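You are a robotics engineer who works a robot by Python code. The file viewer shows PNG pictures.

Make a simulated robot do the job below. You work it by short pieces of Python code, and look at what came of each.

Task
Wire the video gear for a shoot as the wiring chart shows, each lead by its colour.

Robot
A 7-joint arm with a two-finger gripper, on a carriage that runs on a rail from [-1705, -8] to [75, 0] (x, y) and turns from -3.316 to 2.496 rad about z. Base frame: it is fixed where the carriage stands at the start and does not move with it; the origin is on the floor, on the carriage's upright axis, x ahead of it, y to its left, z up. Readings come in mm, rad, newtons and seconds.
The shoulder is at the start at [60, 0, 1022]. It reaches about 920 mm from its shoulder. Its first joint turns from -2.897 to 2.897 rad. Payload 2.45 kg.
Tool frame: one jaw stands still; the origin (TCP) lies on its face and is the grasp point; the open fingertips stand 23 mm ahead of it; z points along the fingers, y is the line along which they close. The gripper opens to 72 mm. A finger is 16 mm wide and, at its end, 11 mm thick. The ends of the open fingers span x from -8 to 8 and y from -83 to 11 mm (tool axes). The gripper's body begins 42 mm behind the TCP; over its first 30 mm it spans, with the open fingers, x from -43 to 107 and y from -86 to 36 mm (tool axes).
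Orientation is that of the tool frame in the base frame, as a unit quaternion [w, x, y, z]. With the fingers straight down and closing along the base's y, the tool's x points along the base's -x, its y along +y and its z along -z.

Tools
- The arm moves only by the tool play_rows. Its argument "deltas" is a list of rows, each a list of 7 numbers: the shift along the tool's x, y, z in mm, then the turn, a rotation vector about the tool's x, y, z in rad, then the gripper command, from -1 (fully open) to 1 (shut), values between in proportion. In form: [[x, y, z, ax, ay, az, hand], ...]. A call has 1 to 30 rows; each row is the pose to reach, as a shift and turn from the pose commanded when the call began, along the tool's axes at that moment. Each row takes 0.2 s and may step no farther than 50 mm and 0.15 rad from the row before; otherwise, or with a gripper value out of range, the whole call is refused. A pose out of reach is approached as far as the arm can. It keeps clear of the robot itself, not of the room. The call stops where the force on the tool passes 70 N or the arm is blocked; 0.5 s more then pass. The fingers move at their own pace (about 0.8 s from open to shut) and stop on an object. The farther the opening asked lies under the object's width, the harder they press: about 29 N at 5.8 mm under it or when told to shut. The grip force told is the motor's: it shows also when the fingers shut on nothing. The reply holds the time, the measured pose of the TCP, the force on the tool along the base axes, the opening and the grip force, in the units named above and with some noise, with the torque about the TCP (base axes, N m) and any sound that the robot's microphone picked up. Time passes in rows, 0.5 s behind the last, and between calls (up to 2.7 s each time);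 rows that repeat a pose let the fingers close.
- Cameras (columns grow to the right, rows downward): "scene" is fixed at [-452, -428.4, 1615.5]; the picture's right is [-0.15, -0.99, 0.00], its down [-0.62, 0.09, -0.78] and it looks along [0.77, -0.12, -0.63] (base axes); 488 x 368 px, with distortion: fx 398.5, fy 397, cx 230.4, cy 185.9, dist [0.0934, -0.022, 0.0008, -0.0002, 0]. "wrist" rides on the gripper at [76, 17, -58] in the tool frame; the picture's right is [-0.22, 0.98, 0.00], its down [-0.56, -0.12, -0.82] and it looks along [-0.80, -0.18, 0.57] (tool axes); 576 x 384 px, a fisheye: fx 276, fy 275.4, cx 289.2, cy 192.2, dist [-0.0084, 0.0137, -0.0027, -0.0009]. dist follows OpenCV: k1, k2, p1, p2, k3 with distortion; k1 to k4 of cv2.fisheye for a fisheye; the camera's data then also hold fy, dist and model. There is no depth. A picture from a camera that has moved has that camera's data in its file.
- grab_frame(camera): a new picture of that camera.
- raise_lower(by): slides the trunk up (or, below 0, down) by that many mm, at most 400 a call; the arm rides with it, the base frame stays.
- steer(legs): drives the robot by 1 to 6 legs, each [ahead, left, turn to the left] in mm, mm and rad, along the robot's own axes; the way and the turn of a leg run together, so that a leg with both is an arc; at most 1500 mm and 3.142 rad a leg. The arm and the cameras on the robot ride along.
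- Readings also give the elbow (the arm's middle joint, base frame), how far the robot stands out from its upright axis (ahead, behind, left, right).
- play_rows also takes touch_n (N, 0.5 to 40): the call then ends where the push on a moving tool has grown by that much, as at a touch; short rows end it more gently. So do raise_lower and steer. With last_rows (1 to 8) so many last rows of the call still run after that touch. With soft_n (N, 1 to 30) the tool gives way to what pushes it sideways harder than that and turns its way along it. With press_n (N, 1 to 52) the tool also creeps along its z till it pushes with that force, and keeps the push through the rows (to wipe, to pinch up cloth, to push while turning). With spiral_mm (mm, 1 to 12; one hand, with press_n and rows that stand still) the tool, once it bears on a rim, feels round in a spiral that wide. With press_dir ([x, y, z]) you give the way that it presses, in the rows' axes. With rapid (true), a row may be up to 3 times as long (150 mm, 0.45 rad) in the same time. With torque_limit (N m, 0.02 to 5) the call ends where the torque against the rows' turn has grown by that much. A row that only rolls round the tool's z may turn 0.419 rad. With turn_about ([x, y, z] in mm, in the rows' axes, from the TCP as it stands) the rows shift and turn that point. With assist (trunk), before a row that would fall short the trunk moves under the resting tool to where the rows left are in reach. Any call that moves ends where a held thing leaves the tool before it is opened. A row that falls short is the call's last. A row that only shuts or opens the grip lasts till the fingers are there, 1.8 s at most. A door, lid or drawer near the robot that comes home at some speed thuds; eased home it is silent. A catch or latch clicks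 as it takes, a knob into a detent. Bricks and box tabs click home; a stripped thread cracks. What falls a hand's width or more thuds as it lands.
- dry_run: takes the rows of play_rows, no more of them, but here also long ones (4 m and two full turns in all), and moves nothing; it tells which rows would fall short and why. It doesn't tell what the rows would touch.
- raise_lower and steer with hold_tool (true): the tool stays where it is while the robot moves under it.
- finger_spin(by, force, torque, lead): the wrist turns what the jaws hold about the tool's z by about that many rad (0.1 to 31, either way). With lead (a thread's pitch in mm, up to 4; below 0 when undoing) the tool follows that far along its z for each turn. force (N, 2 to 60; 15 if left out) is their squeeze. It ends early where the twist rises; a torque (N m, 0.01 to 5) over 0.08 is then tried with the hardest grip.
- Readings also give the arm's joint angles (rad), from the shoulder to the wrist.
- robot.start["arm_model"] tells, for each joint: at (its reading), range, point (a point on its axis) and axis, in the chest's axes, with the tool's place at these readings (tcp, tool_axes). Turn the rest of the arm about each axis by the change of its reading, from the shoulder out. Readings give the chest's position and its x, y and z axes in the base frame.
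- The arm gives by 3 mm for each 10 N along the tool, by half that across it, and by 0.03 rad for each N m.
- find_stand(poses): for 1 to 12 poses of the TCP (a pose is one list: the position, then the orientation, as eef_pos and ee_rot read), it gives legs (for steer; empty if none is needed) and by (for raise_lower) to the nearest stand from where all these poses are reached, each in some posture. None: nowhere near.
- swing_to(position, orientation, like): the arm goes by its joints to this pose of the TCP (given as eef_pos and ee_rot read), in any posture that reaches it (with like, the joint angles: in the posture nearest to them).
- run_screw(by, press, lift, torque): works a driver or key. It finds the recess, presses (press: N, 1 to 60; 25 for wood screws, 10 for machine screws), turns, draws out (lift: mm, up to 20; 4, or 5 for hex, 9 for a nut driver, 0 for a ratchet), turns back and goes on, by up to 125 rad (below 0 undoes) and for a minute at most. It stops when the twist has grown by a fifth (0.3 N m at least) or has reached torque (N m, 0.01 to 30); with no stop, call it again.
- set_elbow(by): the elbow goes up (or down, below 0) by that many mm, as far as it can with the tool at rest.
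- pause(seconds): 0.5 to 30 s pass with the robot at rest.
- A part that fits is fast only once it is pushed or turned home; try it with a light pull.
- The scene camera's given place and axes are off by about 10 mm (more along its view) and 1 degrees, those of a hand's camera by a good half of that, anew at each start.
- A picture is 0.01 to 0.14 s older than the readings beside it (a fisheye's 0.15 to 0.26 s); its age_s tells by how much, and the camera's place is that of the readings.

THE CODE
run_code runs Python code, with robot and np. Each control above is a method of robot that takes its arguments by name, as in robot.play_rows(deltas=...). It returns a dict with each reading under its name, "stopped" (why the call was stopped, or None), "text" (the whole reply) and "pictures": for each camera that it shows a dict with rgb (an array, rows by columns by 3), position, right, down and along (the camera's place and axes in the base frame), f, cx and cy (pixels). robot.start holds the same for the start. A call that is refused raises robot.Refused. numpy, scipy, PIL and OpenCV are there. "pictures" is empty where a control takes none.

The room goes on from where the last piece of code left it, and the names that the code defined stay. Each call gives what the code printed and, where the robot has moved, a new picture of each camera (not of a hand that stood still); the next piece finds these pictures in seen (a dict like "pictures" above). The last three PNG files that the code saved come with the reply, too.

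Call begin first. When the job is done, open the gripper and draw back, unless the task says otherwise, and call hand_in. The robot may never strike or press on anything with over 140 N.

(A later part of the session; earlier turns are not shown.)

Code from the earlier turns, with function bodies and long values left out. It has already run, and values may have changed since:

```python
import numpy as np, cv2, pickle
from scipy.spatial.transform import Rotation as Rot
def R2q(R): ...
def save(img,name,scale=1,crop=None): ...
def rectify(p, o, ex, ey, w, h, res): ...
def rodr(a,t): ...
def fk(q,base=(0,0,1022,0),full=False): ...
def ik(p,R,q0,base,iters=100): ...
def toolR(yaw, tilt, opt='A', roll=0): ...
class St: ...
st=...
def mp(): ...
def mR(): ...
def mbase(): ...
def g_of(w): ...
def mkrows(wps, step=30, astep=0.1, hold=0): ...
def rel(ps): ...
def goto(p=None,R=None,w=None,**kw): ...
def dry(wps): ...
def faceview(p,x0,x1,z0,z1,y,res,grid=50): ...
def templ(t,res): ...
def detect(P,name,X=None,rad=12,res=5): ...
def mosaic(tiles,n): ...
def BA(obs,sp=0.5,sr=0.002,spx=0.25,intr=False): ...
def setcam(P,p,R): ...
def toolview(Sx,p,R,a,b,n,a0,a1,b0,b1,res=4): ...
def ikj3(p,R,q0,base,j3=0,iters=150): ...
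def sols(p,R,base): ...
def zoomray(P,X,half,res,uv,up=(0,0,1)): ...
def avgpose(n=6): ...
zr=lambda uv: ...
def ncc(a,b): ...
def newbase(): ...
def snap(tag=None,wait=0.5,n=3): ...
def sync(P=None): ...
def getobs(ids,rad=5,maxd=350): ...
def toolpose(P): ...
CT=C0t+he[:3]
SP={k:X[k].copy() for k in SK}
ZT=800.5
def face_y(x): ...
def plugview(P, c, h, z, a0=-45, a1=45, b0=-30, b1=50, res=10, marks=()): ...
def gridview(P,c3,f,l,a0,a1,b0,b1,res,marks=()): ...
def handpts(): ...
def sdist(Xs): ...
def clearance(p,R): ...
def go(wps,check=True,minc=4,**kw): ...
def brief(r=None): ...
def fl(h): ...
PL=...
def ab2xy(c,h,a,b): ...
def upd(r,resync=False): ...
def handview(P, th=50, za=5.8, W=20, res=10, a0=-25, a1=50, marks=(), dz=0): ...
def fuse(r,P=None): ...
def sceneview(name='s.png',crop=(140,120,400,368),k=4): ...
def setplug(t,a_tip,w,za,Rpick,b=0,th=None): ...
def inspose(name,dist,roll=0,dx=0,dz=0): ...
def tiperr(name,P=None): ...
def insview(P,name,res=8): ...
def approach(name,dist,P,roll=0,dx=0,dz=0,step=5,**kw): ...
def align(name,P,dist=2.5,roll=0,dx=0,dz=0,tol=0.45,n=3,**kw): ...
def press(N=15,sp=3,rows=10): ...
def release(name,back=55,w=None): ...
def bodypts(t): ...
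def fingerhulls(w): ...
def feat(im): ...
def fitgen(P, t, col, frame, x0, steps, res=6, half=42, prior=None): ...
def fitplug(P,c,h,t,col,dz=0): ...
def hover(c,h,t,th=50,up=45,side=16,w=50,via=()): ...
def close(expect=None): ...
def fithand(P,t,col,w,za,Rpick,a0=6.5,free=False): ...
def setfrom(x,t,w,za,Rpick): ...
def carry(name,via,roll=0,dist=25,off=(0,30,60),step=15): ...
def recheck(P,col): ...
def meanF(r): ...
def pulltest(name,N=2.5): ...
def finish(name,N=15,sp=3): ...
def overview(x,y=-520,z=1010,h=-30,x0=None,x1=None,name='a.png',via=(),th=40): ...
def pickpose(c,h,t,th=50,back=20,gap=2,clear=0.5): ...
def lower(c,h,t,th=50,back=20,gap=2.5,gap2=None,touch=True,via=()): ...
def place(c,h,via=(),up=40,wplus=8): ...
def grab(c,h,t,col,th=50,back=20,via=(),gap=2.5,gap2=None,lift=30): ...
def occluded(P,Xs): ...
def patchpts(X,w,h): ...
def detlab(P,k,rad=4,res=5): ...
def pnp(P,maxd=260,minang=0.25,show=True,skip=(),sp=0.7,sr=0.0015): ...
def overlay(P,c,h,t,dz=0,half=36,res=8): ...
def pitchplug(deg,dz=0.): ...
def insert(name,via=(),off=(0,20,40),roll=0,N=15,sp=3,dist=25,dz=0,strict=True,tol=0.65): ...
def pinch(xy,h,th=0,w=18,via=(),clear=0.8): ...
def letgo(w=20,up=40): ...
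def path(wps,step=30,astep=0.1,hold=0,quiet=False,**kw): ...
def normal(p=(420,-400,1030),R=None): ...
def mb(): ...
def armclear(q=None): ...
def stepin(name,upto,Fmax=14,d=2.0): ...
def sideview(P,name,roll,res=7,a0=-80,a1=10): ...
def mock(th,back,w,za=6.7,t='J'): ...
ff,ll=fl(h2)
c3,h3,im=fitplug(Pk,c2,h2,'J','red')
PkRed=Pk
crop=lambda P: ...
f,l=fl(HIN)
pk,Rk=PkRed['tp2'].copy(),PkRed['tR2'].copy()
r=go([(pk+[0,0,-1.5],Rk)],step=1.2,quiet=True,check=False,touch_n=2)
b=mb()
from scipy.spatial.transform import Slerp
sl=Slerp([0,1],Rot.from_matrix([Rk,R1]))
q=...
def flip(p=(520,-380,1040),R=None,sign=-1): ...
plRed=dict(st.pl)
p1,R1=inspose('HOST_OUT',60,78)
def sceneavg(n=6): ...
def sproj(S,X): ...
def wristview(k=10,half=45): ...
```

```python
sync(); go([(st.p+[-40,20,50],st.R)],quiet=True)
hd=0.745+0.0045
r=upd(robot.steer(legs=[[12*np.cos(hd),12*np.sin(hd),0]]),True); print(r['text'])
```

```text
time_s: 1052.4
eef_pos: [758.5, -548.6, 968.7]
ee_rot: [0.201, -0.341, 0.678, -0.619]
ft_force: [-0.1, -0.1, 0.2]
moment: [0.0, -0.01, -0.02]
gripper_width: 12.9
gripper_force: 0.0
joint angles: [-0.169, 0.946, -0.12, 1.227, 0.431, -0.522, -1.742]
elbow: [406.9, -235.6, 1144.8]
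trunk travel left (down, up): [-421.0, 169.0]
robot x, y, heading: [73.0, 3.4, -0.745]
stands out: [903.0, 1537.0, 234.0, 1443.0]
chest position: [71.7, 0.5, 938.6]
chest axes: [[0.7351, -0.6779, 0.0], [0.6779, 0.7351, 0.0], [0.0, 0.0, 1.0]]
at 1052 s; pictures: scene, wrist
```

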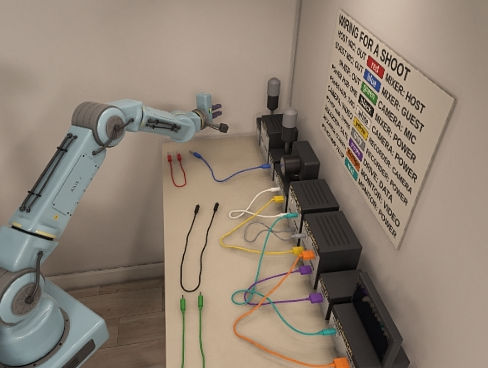

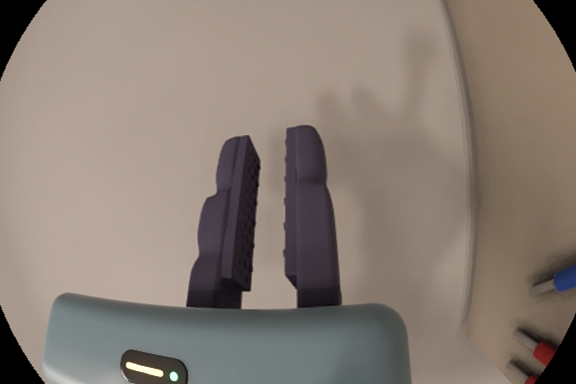

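```python
r=upd(robot.raise_lower(by=-50),True); print(r['chest position'],r['eef_pos'])
st.pl=dict(plRed); sync()
p,R=inspose('HOST_OUT',25,78)
go([(p+[0,10,40],R),(p+[0,0,20],R)],step=8)
for dist in (10,0,-8,-12,-15,-18,-21):
    p,R=inspose('HOST_OUT',dist,78,dz=20)
    r=go([(p,R)],step=4,hold=2,check=False,quiet=True); e,a=tiperr('HOST_OUT')
    print(dist,e,a,r['joint angles'],r['elbow'],r['chest position'][2],r['stopped'])
print(r['text'])
```

```text
[71.8, 0.8, 886.8] [757.9, -549.1, 917.8]
t 1056.9 pos [798.2, -605.0, 862.2] F [0.8, -0.2, -0.2] M [0.01, 0.0, 0.02] w 12.9 0.1 stop None
   clr (26.9, 'body', 'table') arm (38.2, 7, 'table') q [-0.141, 1.239, -0.19, 0.761, 0.44, -0.311, -1.796]
10 [-10.26   0.67  18.63] [ 0.09 -0.1 ] [-0.122, 1.288, -0.209, 0.654, 0.431, -0.241, -1.81] [435.5, -279.4, 965.2] 886.8 None
0 [-0.16 -1.32 17.84] [ 0.06 -0.1 ] [-0.105, 1.319, -0.218, 0.586, 0.421, -0.197, -1.817] [434.7, -286.1, 953.4] 886.8 None
-8 [ 8.34 -0.82 18.33] [ 0.03 -0.06] [-0.099, 1.363, -0.271, 0.489, 0.452, -0.131, -1.833] [434.3, -294.0, 933.6] 886.8 None
-12 [11.88  0.16 18.3 ] [ 0.07 -0.11] [-0.098, 1.395, -0.326, 0.421, 0.487, -0.084, -1.836] [433.1, -295.3, 922.3] 886.8 None
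-15 [14.28  0.09 18.94] [ 0.09 -0.05] [-0.096, 1.417, -0.374, 0.374, 0.513, -0.052, -1.833] [430.2, -297.4, 913.6] 886.8 None
-18 [17.39 -0.5  17.69] [ 0.09 -0.12] [-0.093, 1.449, -0.459, 0.312, 0.553, -0.007, -1.81] [431.7, -300.8, 905.6] 886.8 None
-21 [18.6  -0.62 19.04] [ 0.1  -0.16] [-0.091, 1.48, -0.6, 0.241, 0.581, 0.051, -1.726] [424.7, -303.8, 892.1] 884.6 None
time_s: 1063.5
eef_pos: [796.1, -649.2, 860.1]
ee_rot: [0.201, -0.341, 0.678, -0.619]
ft_force: [0.8, 0.1, -0.4]
mean force: [0.23, -0.13, 0.53]
moment: [0.02, 0.0, 0.03]
gripper_width: 12.9
gripper_force: 0.2
joint angles: [-0.091, 1.48, -0.6, 0.241, 0.581, 0.051, -1.726]
elbow: [424.7, -303.8, 892.1]
joints allow a turn about the tool's z of: [5.236, -1.222]
trunk travel left (down, up): [-371.0, 219.0]
robot x, y, heading: [73.0, 3.4, -0.745]
stands out: [1000.0, 1537.0, 234.0, 1443.0]
chest position: [71.4, -0.1, 884.6]
chest axes: [[0.7352, -0.6779, 0.0], [0.6779, 0.7352, 0.0], [0.0, 0.0, 1.0]]
at 1063 s; pictures: scene, wrist
```

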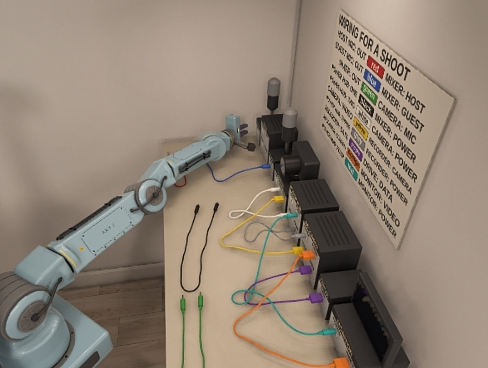

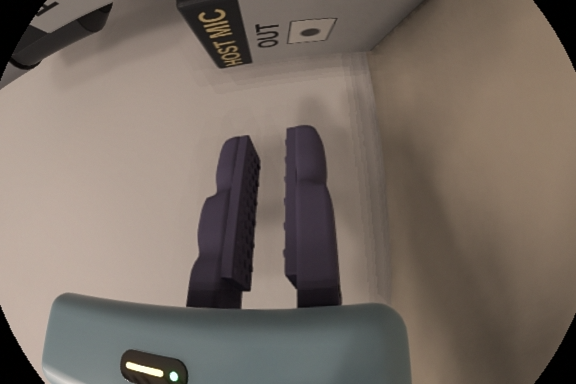

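```python
sync(); P=snap(); print(armclear(), st.r['joint angles'], st.r['elbow'], st.r['chest position'])
a=gridview(P,SP['HOST_OUT'],np.array([0,0,1.]),l,-35,55,-35,35,8)
d=detect(P,'HOST_OUT',rad=5); print({k:v for k,v in d.items() if np.size(v)<5} if d else None)
P=pnp(P,minang=0.2); b_=gridview(P,SP['HOST_OUT'],np.array([0,0,1.]),l,-35,55,-35,35,8)
save(np.hstack([a,b_,cv2.resize(wristview(),(900,720))]),'a.png'); print(tiperr('HOST_OUT',P))
```

```text
(26.5, 1, 'table') [-0.089, 1.48, -0.6, 0.241, 0.581, 0.051, -1.728] [425.8, -305.9, 892.4] [71.4, -0.1, 884.6]
{'uv': array([310.88,  31.79]), 'X': array([ 810.9 , -709.96,  839.81]), 'score': 0.8545517921447754, 'clean': np.True_, 'pt': (np.float64(105.96316378305997), np.float64(75.68254176410737)), 'area': np.float32(46.97014)}
pnp 2 shift [-0.04  1.01 -0.39] [-0.01  0.01  0.  ] res px 0.11
W [ 669.3  -521.69  886.24] j6 axis [ 0.96  0.26 -0.07] j5 axis [ 0.7  -0.71 -0.11]
(array([18.34, -1.27, 19.1 ]), array([ 0.06, -0.1 ]))
at 1064 s; pictures: scene, wrist
```

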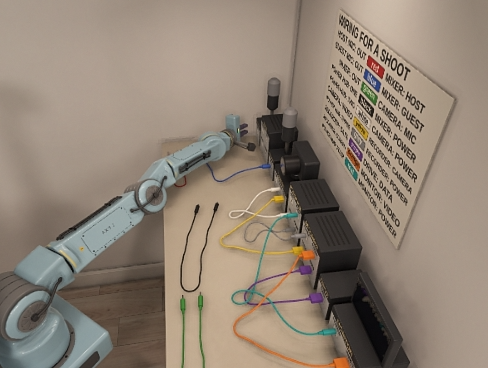

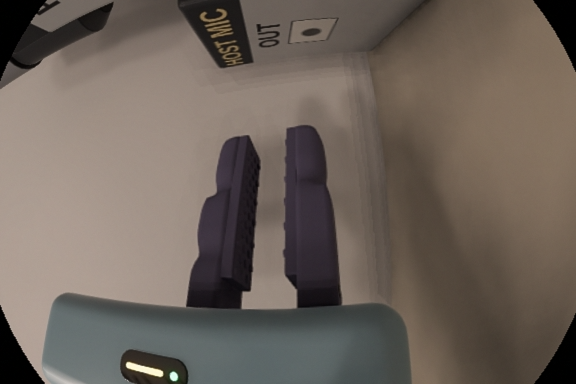

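```python
p,R=inspose('HOST_OUT',25,78,dz=25); sync(); go([(p,R)],step=5,check=False,quiet=True)
p1,R1=inspose('HOST_OUT',60,78)
go([(p1+[0,0,90],R1),(np.array([720,-470,960.]),sl(0.5).as_matrix()),(pk+[-10,-10,90],Rk)],step=15)
c,h=c3,h3
P=hover(c,h,'J',th=45); c,h,im=fitplug(P,c,h,'J','red'); print(st.r['elbow'],st.r['chest position'])
save(cv2.resize(im,(600,600)),'a.png')
```

```text
t 1074.4 pos [695.7, -426.7, 912.1] F [-0.2, 0.0, -0.7] M [-0.04, -0.01, 0.01] w 12.9 0.1 stop None
   clr (40.1, 'body', 'table') arm (189.7, 7, 'table') q [0.028, 0.731, 0.089, 1.347, -2.084, -0.764, -1.204]
t 1075.4 pos [725.1, -434.5, 868.7] F [-0.6, -0.2, -0.2] M [-0.02, -0.01, 0.0] w 49.6 0.1 stop None
   clr (68.1, 'motor', 'table') arm (148.0, 7, 'table') q [0.0, 0.846, 0.084, 1.25, -2.08, -0.733, -1.22]
fit red [ 741.15 -407.94    5.22] q 0.99
[358.8, -260.2, 1127.5] [71.4, -0.9, 884.6]
at 1076 s; pictures: scene, wrist, a.png
```

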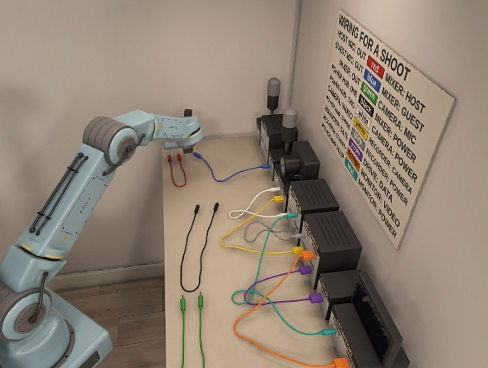

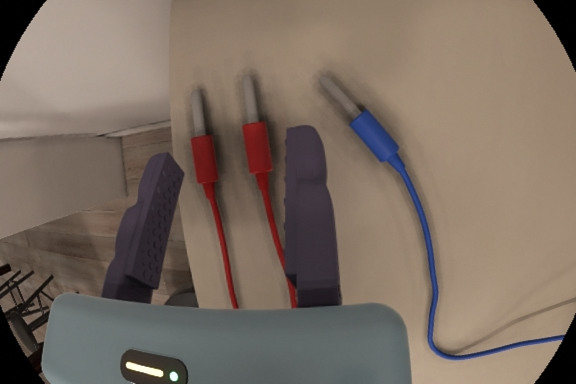

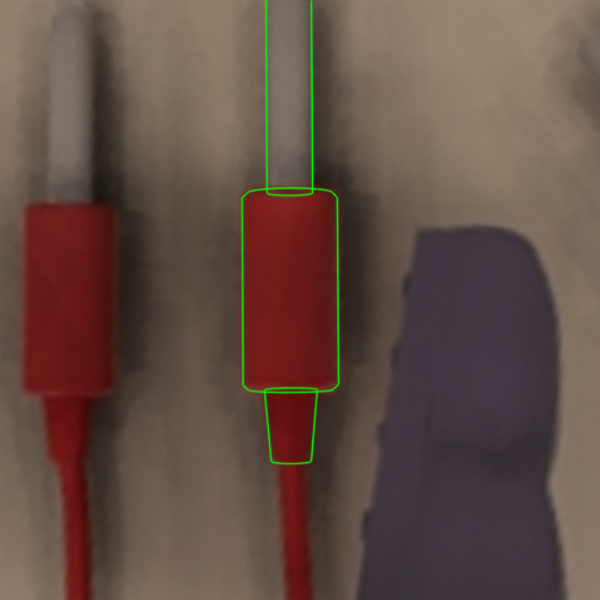

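```python
def grabrelief(c,h,col,th=45):
    back=27.6+16*np.cos(np.radians(th))
    lower(c,h,'Jr',th=th,back=back+3.1,gap=2.5,gap2=3)
    P=snap(); c2,h2,im=fitplug(P,c,h,'J',col)
    ff,ll=fl(h2); d=P['tp2']+P['tR2']@np.array([-8,0,23.])-np.r_[c2,ZT]; print('low corner rel. plug',d@ff,d@ll,d[2])
    da=(13.8-back)-d@ff; db=-2.9-d@ll
    assert abs(da)<5 and abs(db)<5
    sync(P); go([(st.p+ff*da+ll*db+[0,0,0.5],st.R)],step=1,hold=2,quiet=True,check=False)
    close(6.6); Pk=snap(); sync(); go([(st.p+[0,0,30],st.R)],step=6,quiet=True,check=False)
    P=snap(); w=P['w']; x,im=fithand(P,'J',col,w,6.7,Pk['tR2'],a0=back-13.5); setfrom(x,'J',w,6.7,Pk['tR2']); st.pl['col']=col
    save(np.hstack([crop(Pk),crop(P)]),'h.png'); return Pk,P
PkRed,P0=grabrelief(c,h,'red')
```

```text
touch True corner z 799.44 err a,b,z [-0.84 -0.58 -1.01] F [-1.5, -0.2, 0.3] w 12.1 (101.1, 7, 'table')
fit red [ 739.94 -407.53    5.3 ] q 0.99
low corner rel. plug -28.090125419453248 -5.433237957558109 -0.9018402166583428
closed w 6.7 28.2 F [0.1, -0.4, 0.5]
in hand a,b,yaw [26.74 -0.59  1.22] q 0.99
plug tilt 44.84775736970772 tip [46.59 -3.01 67.86]
at 1088 s; pictures: scene, wrist, h.png
```

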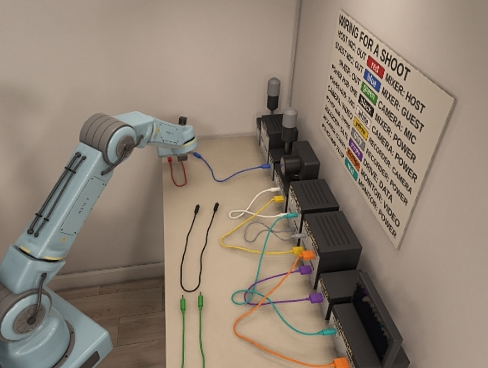

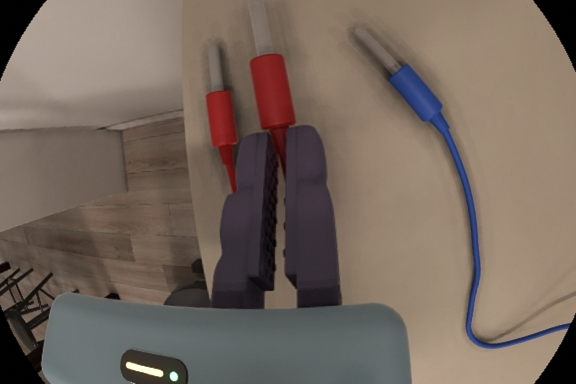

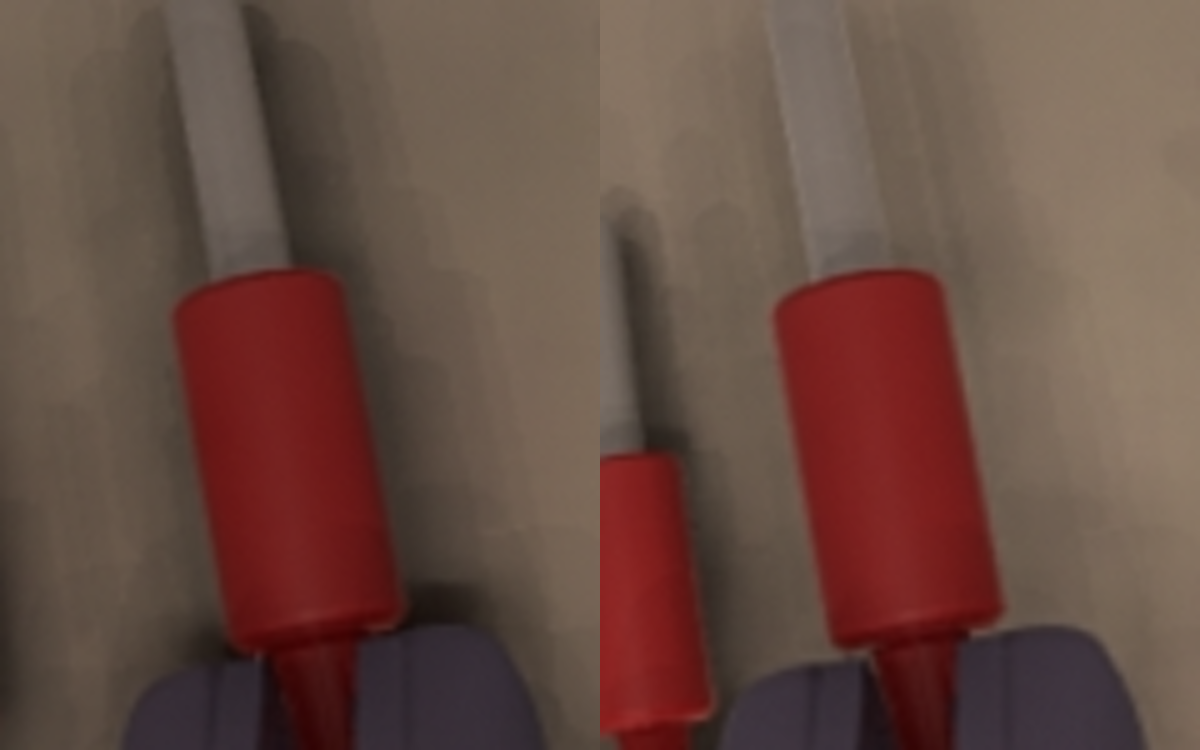

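```python
sync(); p1,R1=inspose('HOST_OUT',60,78)
go([(st.p+[0,-10,70],st.R),(np.array([740,-480,960.]),sl(0.55).as_matrix()),(p1+[0,0,80],R1)],step=10)
P=snap(); print(recheck(P,'red')[0]); save(np.hstack([crop(P0),crop(P)]),'h.png'); save(sceneavg(3)['rgb'],'s.png',6,(130,90,310,230))
```

```text
t 1097.4 pos [798.6, -569.8, 919.3] F [0.0, 0.9, 0.1] M [-0.01, -0.02, 0.0] w 6.7 28.6 stop None
   clr (53.1, 'motor', 'endwall') arm (96.3, 7, 'table') q [-0.201, 1.084, -0.211, 0.92, 0.478, -0.321, -1.813]
in hand a,b,yaw [26.91 -0.31  1.97] q 0.99
[26.91 -0.31  1.97]
at 1098 s; pictures: scene, wrist, h.png, s.png
```

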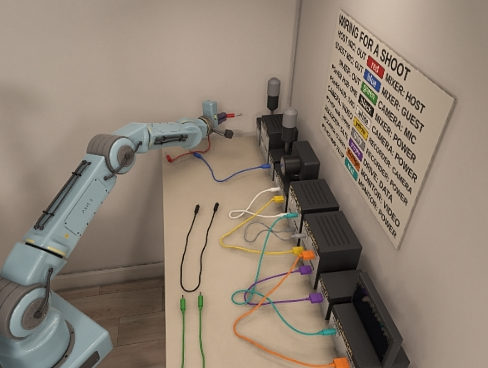

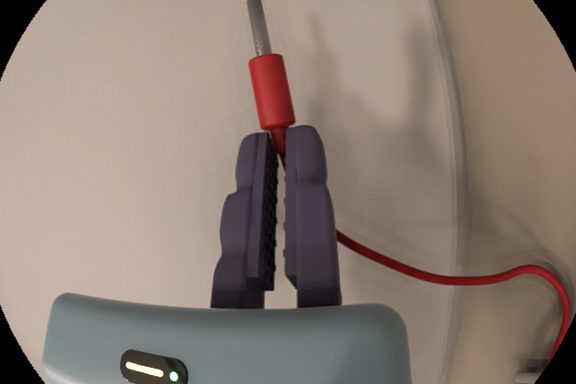

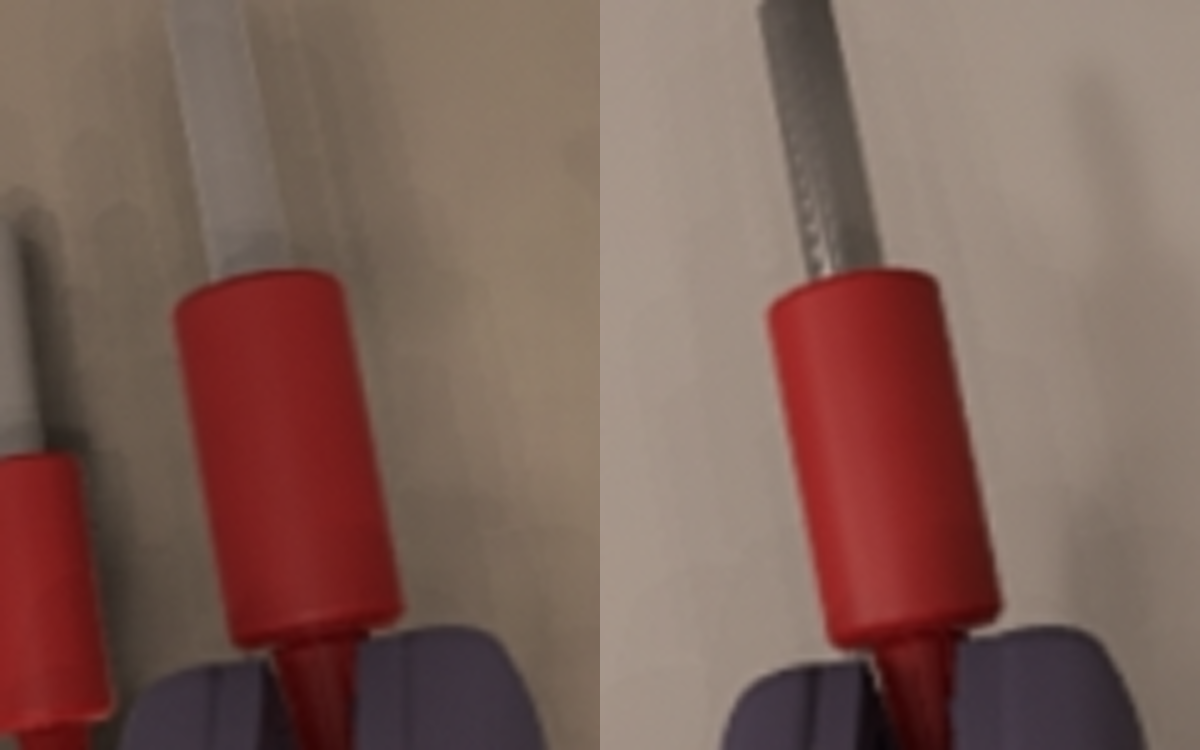

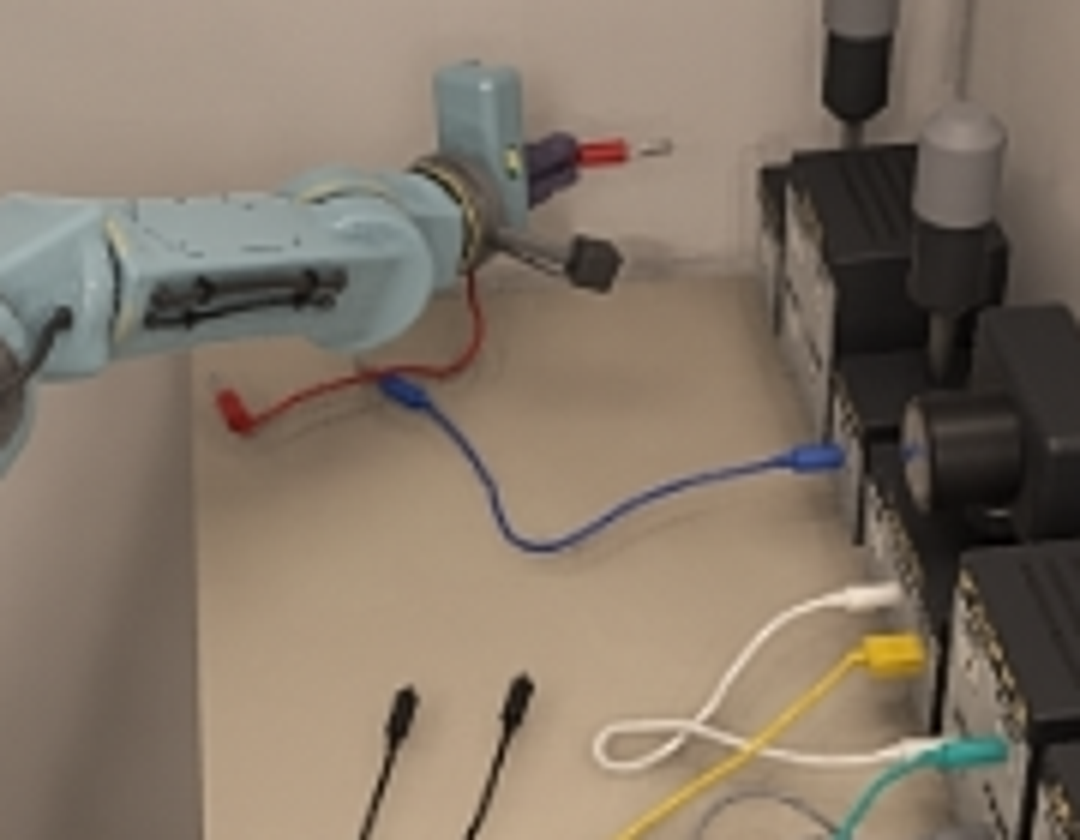

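```python
def setyaw(x,y0=0.25):
    pl=st.pl; setplug(pl['t'],x[0]+PL[pl['t']]['L']/2+PL[pl['t']]['pin'],pl['w'],pl['za'],pl['Rpick'],b=x[1]+np.radians(x[2]-y0)*43.6)
    for k in ('Rpick','col'): st.pl[k]=pl[k]
    st.pl['x']=x; st.pl['f']=rodr(st.pl['u'],np.radians(x[2]-y0))@st.pl['f']; print(st.pl['f'])
x=recheck(P,'red')[0]; setyaw(x)
p,R=inspose('HOST_OUT',25,77); print(clearance(p,R),p-R[:,2]*181.6)
sync(); go([(p+[0,10,40],R),(p+[0,0,12],R)],step=8); sync()
p,R=inspose('HOST_OUT',12,77); go([(p+[0,0,4],R)],step=3,touch_n=3,check=False); sync()
p,R=inspose('HOST_OUT',4,77,dx=-0.5,dz=0.5); go([(p,R)],step=2,touch_n=2,check=False,hold=2)
P=snap(); print(tiperr('HOST_OUT',P),recheck(P,'red')[0]); save(P['rgb'],'a.png',5,(180,0,420,160)); save(wristview(),'s.png')
```

```text
in hand a,b,yaw [26.91 -0.31  1.97] q 0.99
plug tilt 44.84775736970772 tip [46.72 -4.34 67.98]
[ 0.71 -0.03  0.7 ]
(9.5, 'body', 'table') [ 671.87 -476.6   873.21]
t 1100.5 pos [795.6, -603.7, 852.7] F [-0.6, 0.0, -0.2] M [-0.02, -0.02, -0.01] w 6.7 28.1 stop None
   clr (21.5, 'body', 'table') arm (35.3, 7, 'table') q [-0.154, 1.237, -0.22, 0.773, 0.461, -0.283, -1.791]
t 1102.4 pos [797.5, -618.4, 845.9] F [-0.3, 0.1, -0.4] M [-0.03, -0.01, -0.01] w 6.7 28.5 stop None
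   clr (13.5, 'body', 'table') arm (28.7, 7, 'table') q [-0.126, 1.288, -0.209, 0.675, 0.424, -0.23, -1.798]
t 1103.9 pos [797.7, -625.2, 842.1] F [0.1, 0.4, 0.5] M [0.0, 0.01, 0.0] w 6.7 28.3 stop None
   > mean force: [0.44, -0.03, 0.1]
   clr (10.0, 'body', 'table') arm (25.6, 7, 'table') q [-0.126, 1.325, -0.257, 0.606, 0.457, -0.185, -1.808]
in hand a,b,yaw [26.96 -0.34  1.97] q 0.99
(array([-4.49,  0.04,  1.23]), array([-0.19,  0.03])) [26.96 -0.34  1.97]
W [ 672.41 -496.12  873.79] j6 axis [ 0.97  0.24 -0.01] j5 axis [ 0.67 -0.66 -0.34]
at 1104 s; pictures: scene, wrist, a.png, s.png
```

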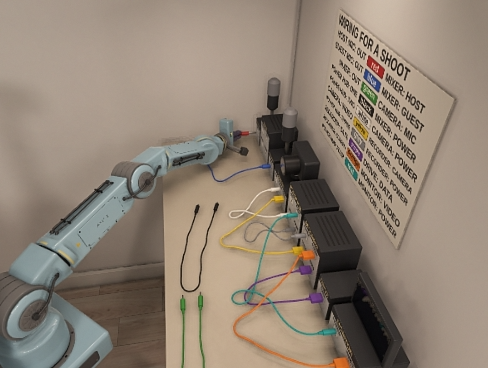

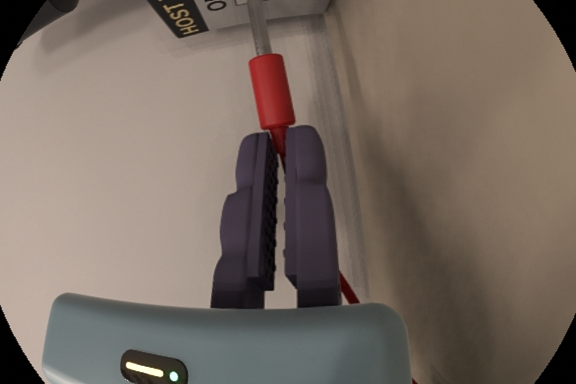

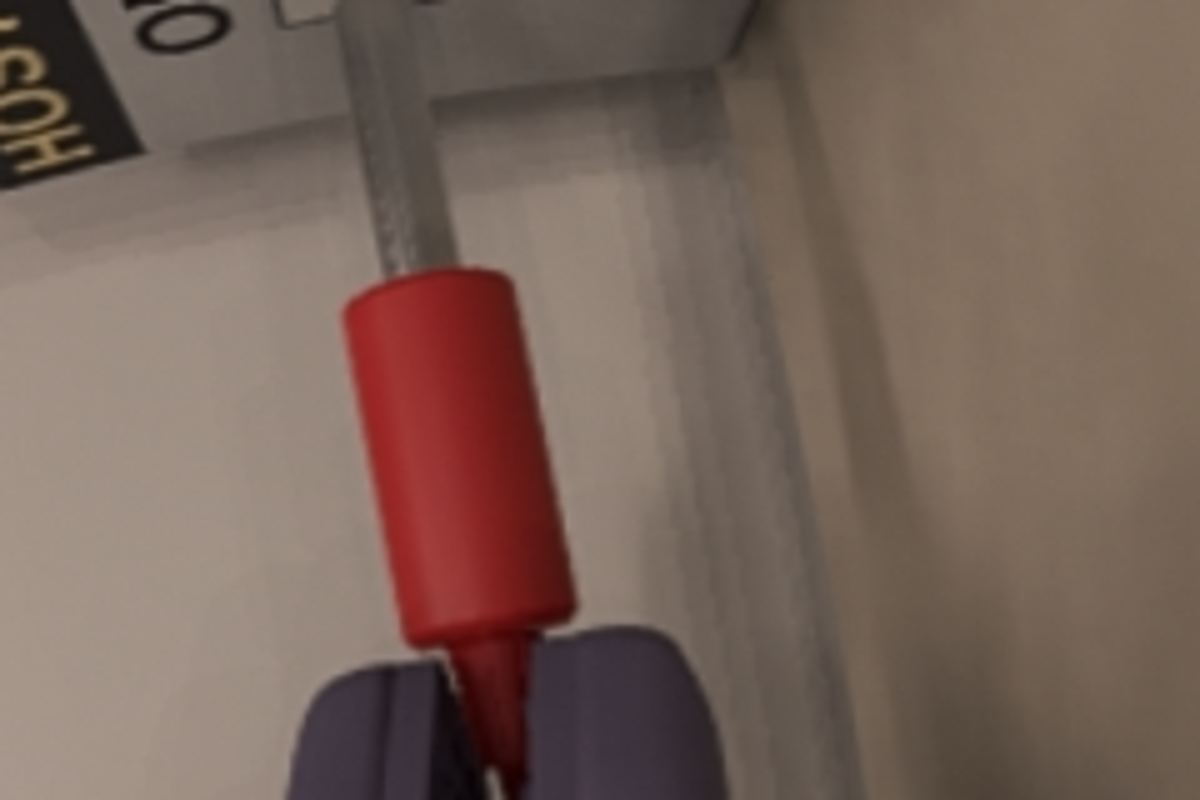

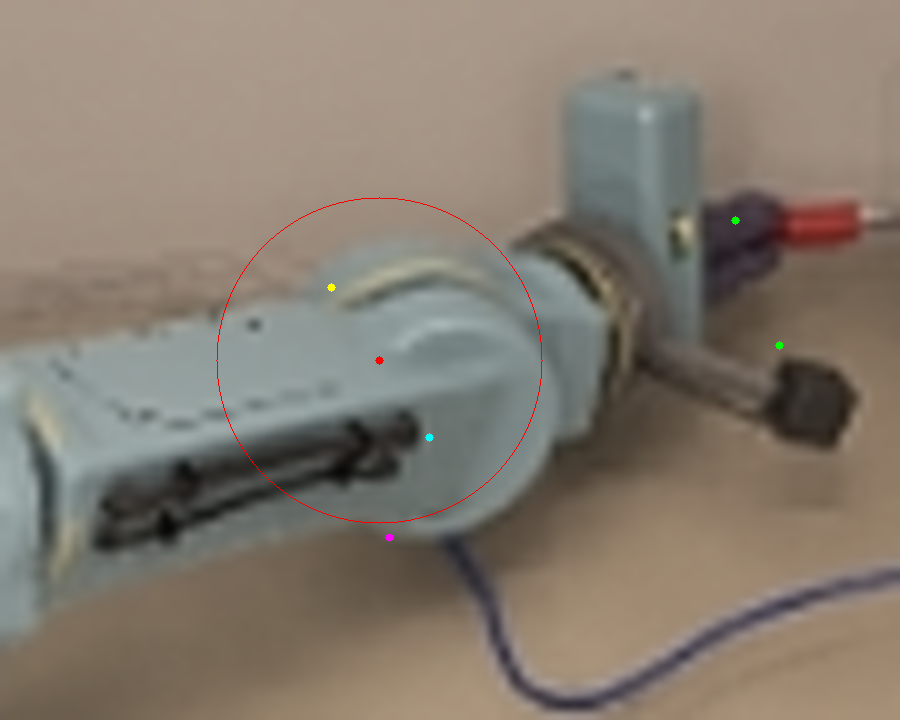

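```python
sync(P)
r=stepin('HOST_OUT',6,Fmax=3.5,d=1.5)
P=snap(); print(recheck(P,'red')[0]); save(P['rgb'],'a.png',5,(180,0,420,160))
```

```text
[-3.71 -0.43  1.56] [-0.17  0.08] F [0.11 0.19 0.1 ] 
[-0.84 -1.25  0.75] [-0.2   0.03] F [-0.04  0.1  -0.24] 
[ 0.33 -0.9   0.42] [-0.18  0.04] F [ 0.   -0.42  0.02] 
[ 1.3  -0.54  0.33] [-0.19  0.05] F [ 0.34  0.23 -0.02] 
[ 2.37 -0.84  0.4 ] [-0.16  0.01] F [ 0.6   0.61 -0.32] 
[ 5.58 -0.7   1.03] [-0.17  0.09] F [ 0.29  0.52 -0.51] 
[ 5.87 -0.46  0.4 ] [-0.21 -0.01] F [0.29 0.14 0.29] 
[ 7.65 -0.35  0.63] [-0.2   0.05] F [ 0.08 -0.11 -0.04] 
in hand a,b,yaw [26.86 -0.47  1.73] q 0.99
[26.86 -0.47  1.73]
at 1115 s; pictures: scene, wrist, a.png
```

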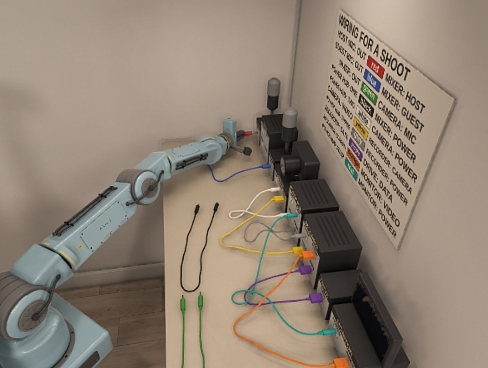

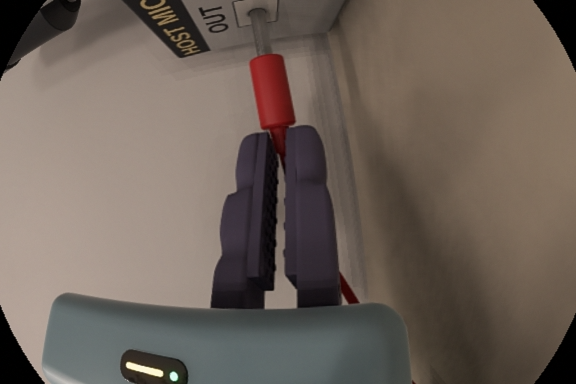

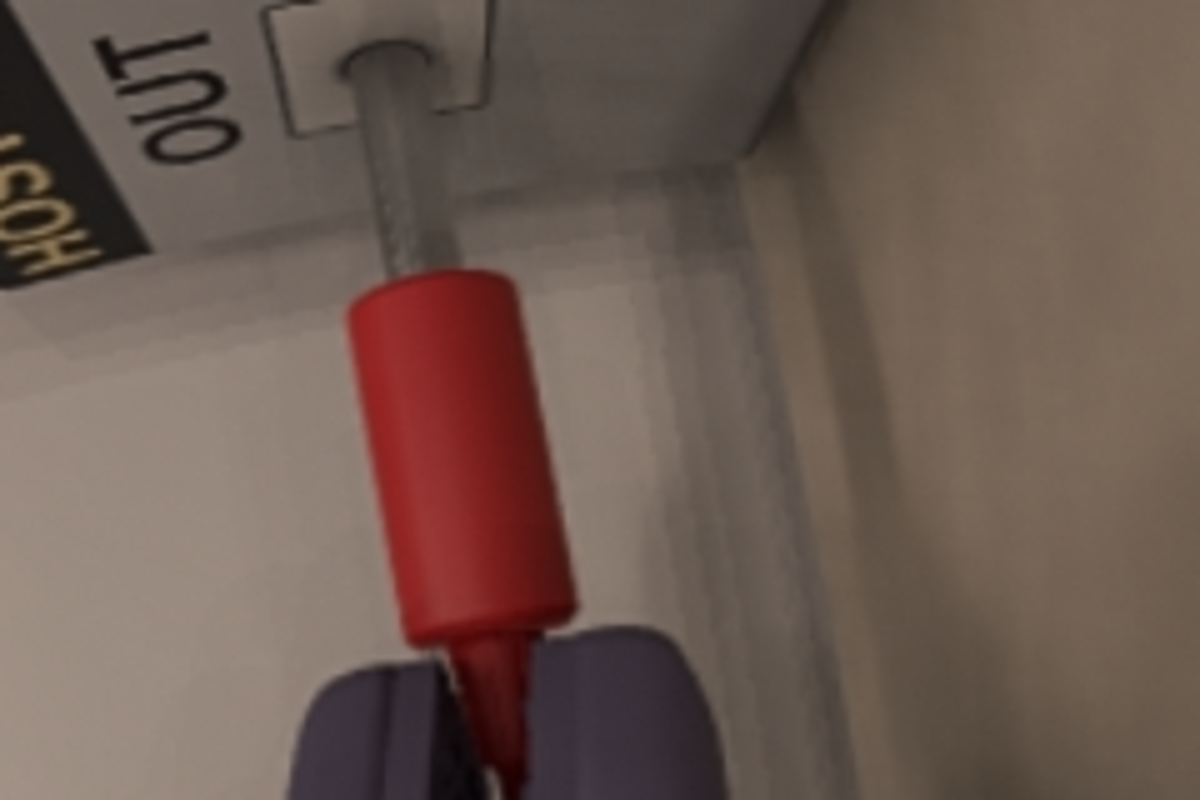

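```python
def rollabout(name,deg):
    Q=rodr(f,np.radians(deg)); tip=st.p+st.R@st.pl['tip']
    R=Q@st.R; return tip-R@st.pl['tip'],R
p,R=rollabout('HOST_OUT',4); print(clearance(p,R),p-R[:,2]*181.6)
go([(p,R)],step=1,astep=0.015,hold=3,check=False,minc=2)
for i in range(9):
    r=go([(st.p+f*1.5,st.R)],step=1,hold=4,check=False,quiet=True,minc=2); F=meanF(r); e,a=tiperr('HOST_OUT')
    print(e,a,'F',np.array([-F@f,F@l,F[2]]),r['joint angles'],r['elbow'][2],r['chest position'][2],armclear(),'SNAP' if 'heard' in r['text'] else '')
    if np.linalg.norm(F)>8 or r['joint angles'][3]<0.22 or armclear()[0]<5: break
P=snap(); print(recheck(P,'red')[0]); save(P['rgb'],'a.png',5,(180,0,420,160)); save(wristview(k=6,half=80),'s.png')
```

```text
(8.3, 'body', 'table') [ 670.83 -508.64  865.08]
t 1117.0 pos [797.1, -638.0, 839.4] F [-0.1, 0.2, -0.4] M [-0.01, 0.02, -0.02] w 6.7 29.0 stop None
   > mean force: [0.26, 0.12, 0.02]
   clr (8.3, 'body', 'table') arm (14.0, 7, 'table') q [-0.084, 1.382, -0.192, 0.503, 0.421, -0.202, -1.773]
[10.05 -1.19  1.01] [-0.19 -0.  ] F [ 0.33  0.33 -0.25] [-0.082, 1.389, -0.199, 0.485, 0.424, -0.192, -1.777] 923.8 884.8 (14.8, 7, 'table') 
[12.06 -1.36  0.46] [-0.17 -0.08] F [ 1.84 -0.23 -0.08] [-0.08, 1.401, -0.211, 0.459, 0.433, -0.173, -1.784] 917.9 884.8 (14.6, 7, 'table') 
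[12.45 -1.14  0.65] [-0.17 -0.1 ] F [ 2.03  0.02 -0.24] [-0.08, 1.405, -0.216, 0.45, 0.438, -0.168, -1.785] 917.7 884.8 (14.7, 7, 'table') 
[13.1  -0.14 -0.25] [-0.08  0.  ] F [ 4.53 -0.26  0.5 ] [-0.08, 1.417, -0.229, 0.428, 0.447, -0.155, -1.789] 910.2 884.8 (13.2, 7, 'table') 
[15.23 -0.22 -0.61] [-0.12 -0.07] F [ 2.71 -0.28 -0.55] [-0.08, 1.435, -0.264, 0.389, 0.476, -0.126, -1.801] 907.2 884.8 (13.5, 7, 'table') 
[16.83 -0.94 -0.82] [-0.16 -0.05] F [ 2.7  -0.23 -0.05] [-0.08, 1.449, -0.3, 0.361, 0.508, -0.106, -1.806] 900.3 884.8 (13.2, 7, 'table') 
[18.49 -0.76  0.32] [-0.13 -0.13] F [ 2.39 -0.38 -0.72] [-0.08, 1.466, -0.347, 0.323, 0.546, -0.079, -1.81] 897.8 884.8 (14.1, 7, 'table') 
[19.31 -0.39  1.15] [ 0.13 -0.06] F [ 5.45  0.14 -0.6 ] [-0.08, 1.492, -0.44, 0.267, 0.611, -0.037, -1.805] 884.6 884.8 (15.2, 7, 'table') 
[20.23 -0.49  1.17] [0.11 0.14] F [5.43 0.38 0.48] [-0.082, 1.504, -0.548, 0.232, 0.661, -0.002, -1.77] 873.3 878.6 (8.8, 2, 'table') 
in hand a,b,yaw [27.07 -0.52  1.71] q 0.99
[27.07 -0.52  1.71]
W [ 669.08 -521.75  862.86] j6 axis [0.97 0.25 0.03] j5 axis [ 0.7  -0.7  -0.13]
at 1129 s; pictures: scene, wrist, a.png, s.png
```

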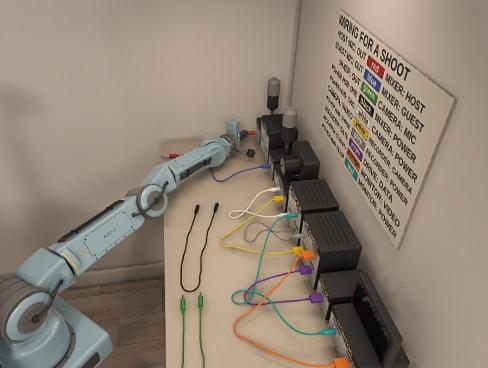

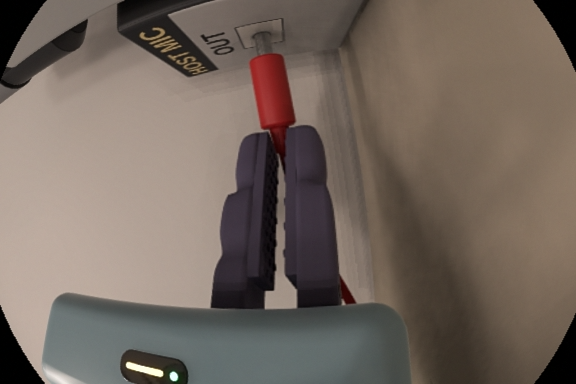

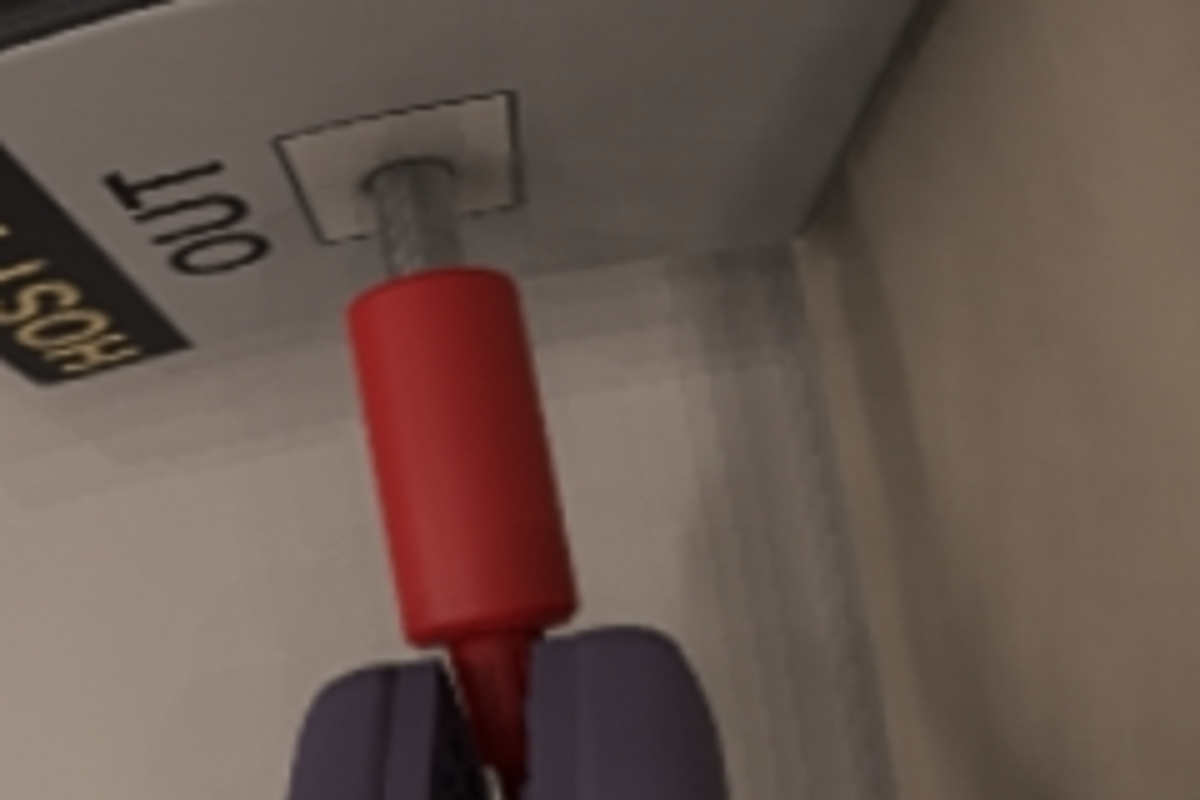

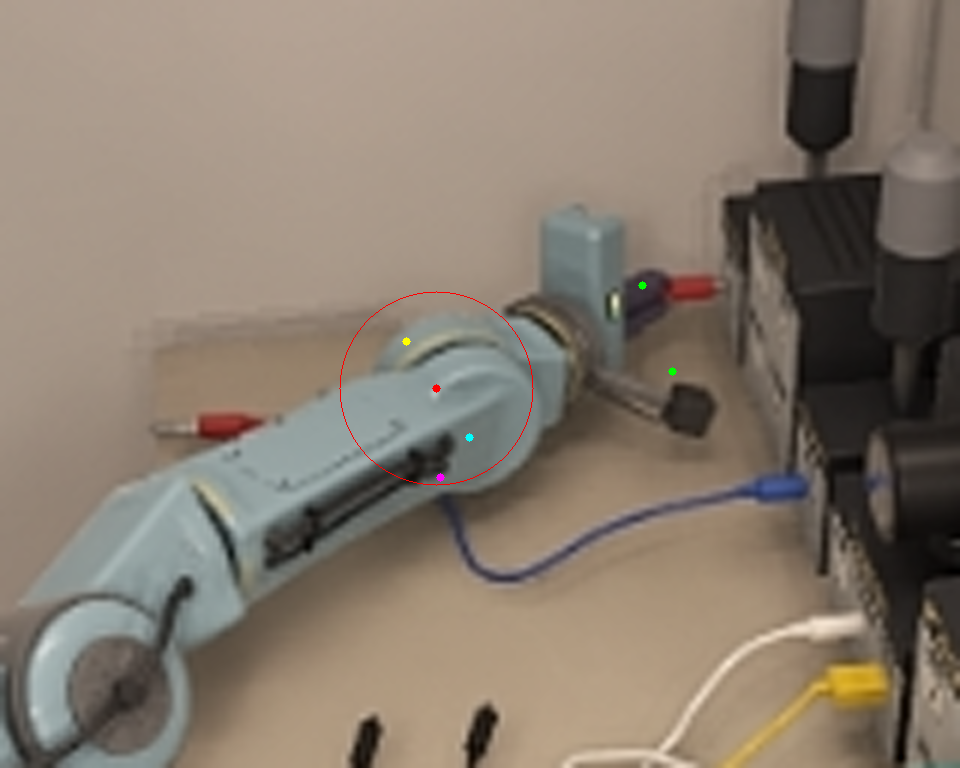

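```python
Pfull=P; sync(P); pfull,Rfull=st.p.copy(),st.R.copy()
path([(st.p,st.R,g_of(13))],hold=3,quiet=True)
r=go([(st.p-f*3+st.R[:,1]*1.0,st.R),(st.p-f*13+st.R[:,1]*1.0,st.R)],step=1.5,hold=2,check=False,minc=2,touch_n=3)
P=snap(); print(tiperr('HOST_OUT',P),st.r['elbow'],st.r['chest position']); 
save(P['rgb'],'a.png',5,(180,0,420,200))
save(sideview(P,'HOST_OUT',81,res=12,a0=-75,a1=5),'s.png')
```

```text
t 1133.8 pos [797.2, -638.6, 838.7] F [0.3, -0.2, -0.3] M [-0.03, -0.02, 0.03] w 13.2 0.1 stop None
   > mean force: [-0.02, -0.25, -0.2]
   clr (6.9, 'body', 'table') arm (12.9, 7, 'table') q [-0.098, 1.389, -0.255, 0.497, 0.428, -0.195, -1.723]
(array([ 8.82, -1.  , -0.4 ]), array([-0.43,  0.05])) [434.3, -292.4, 921.4] [71.2, 0.3, 884.7]
at 1134 s; pictures: scene, wrist, a.png, s.png
```

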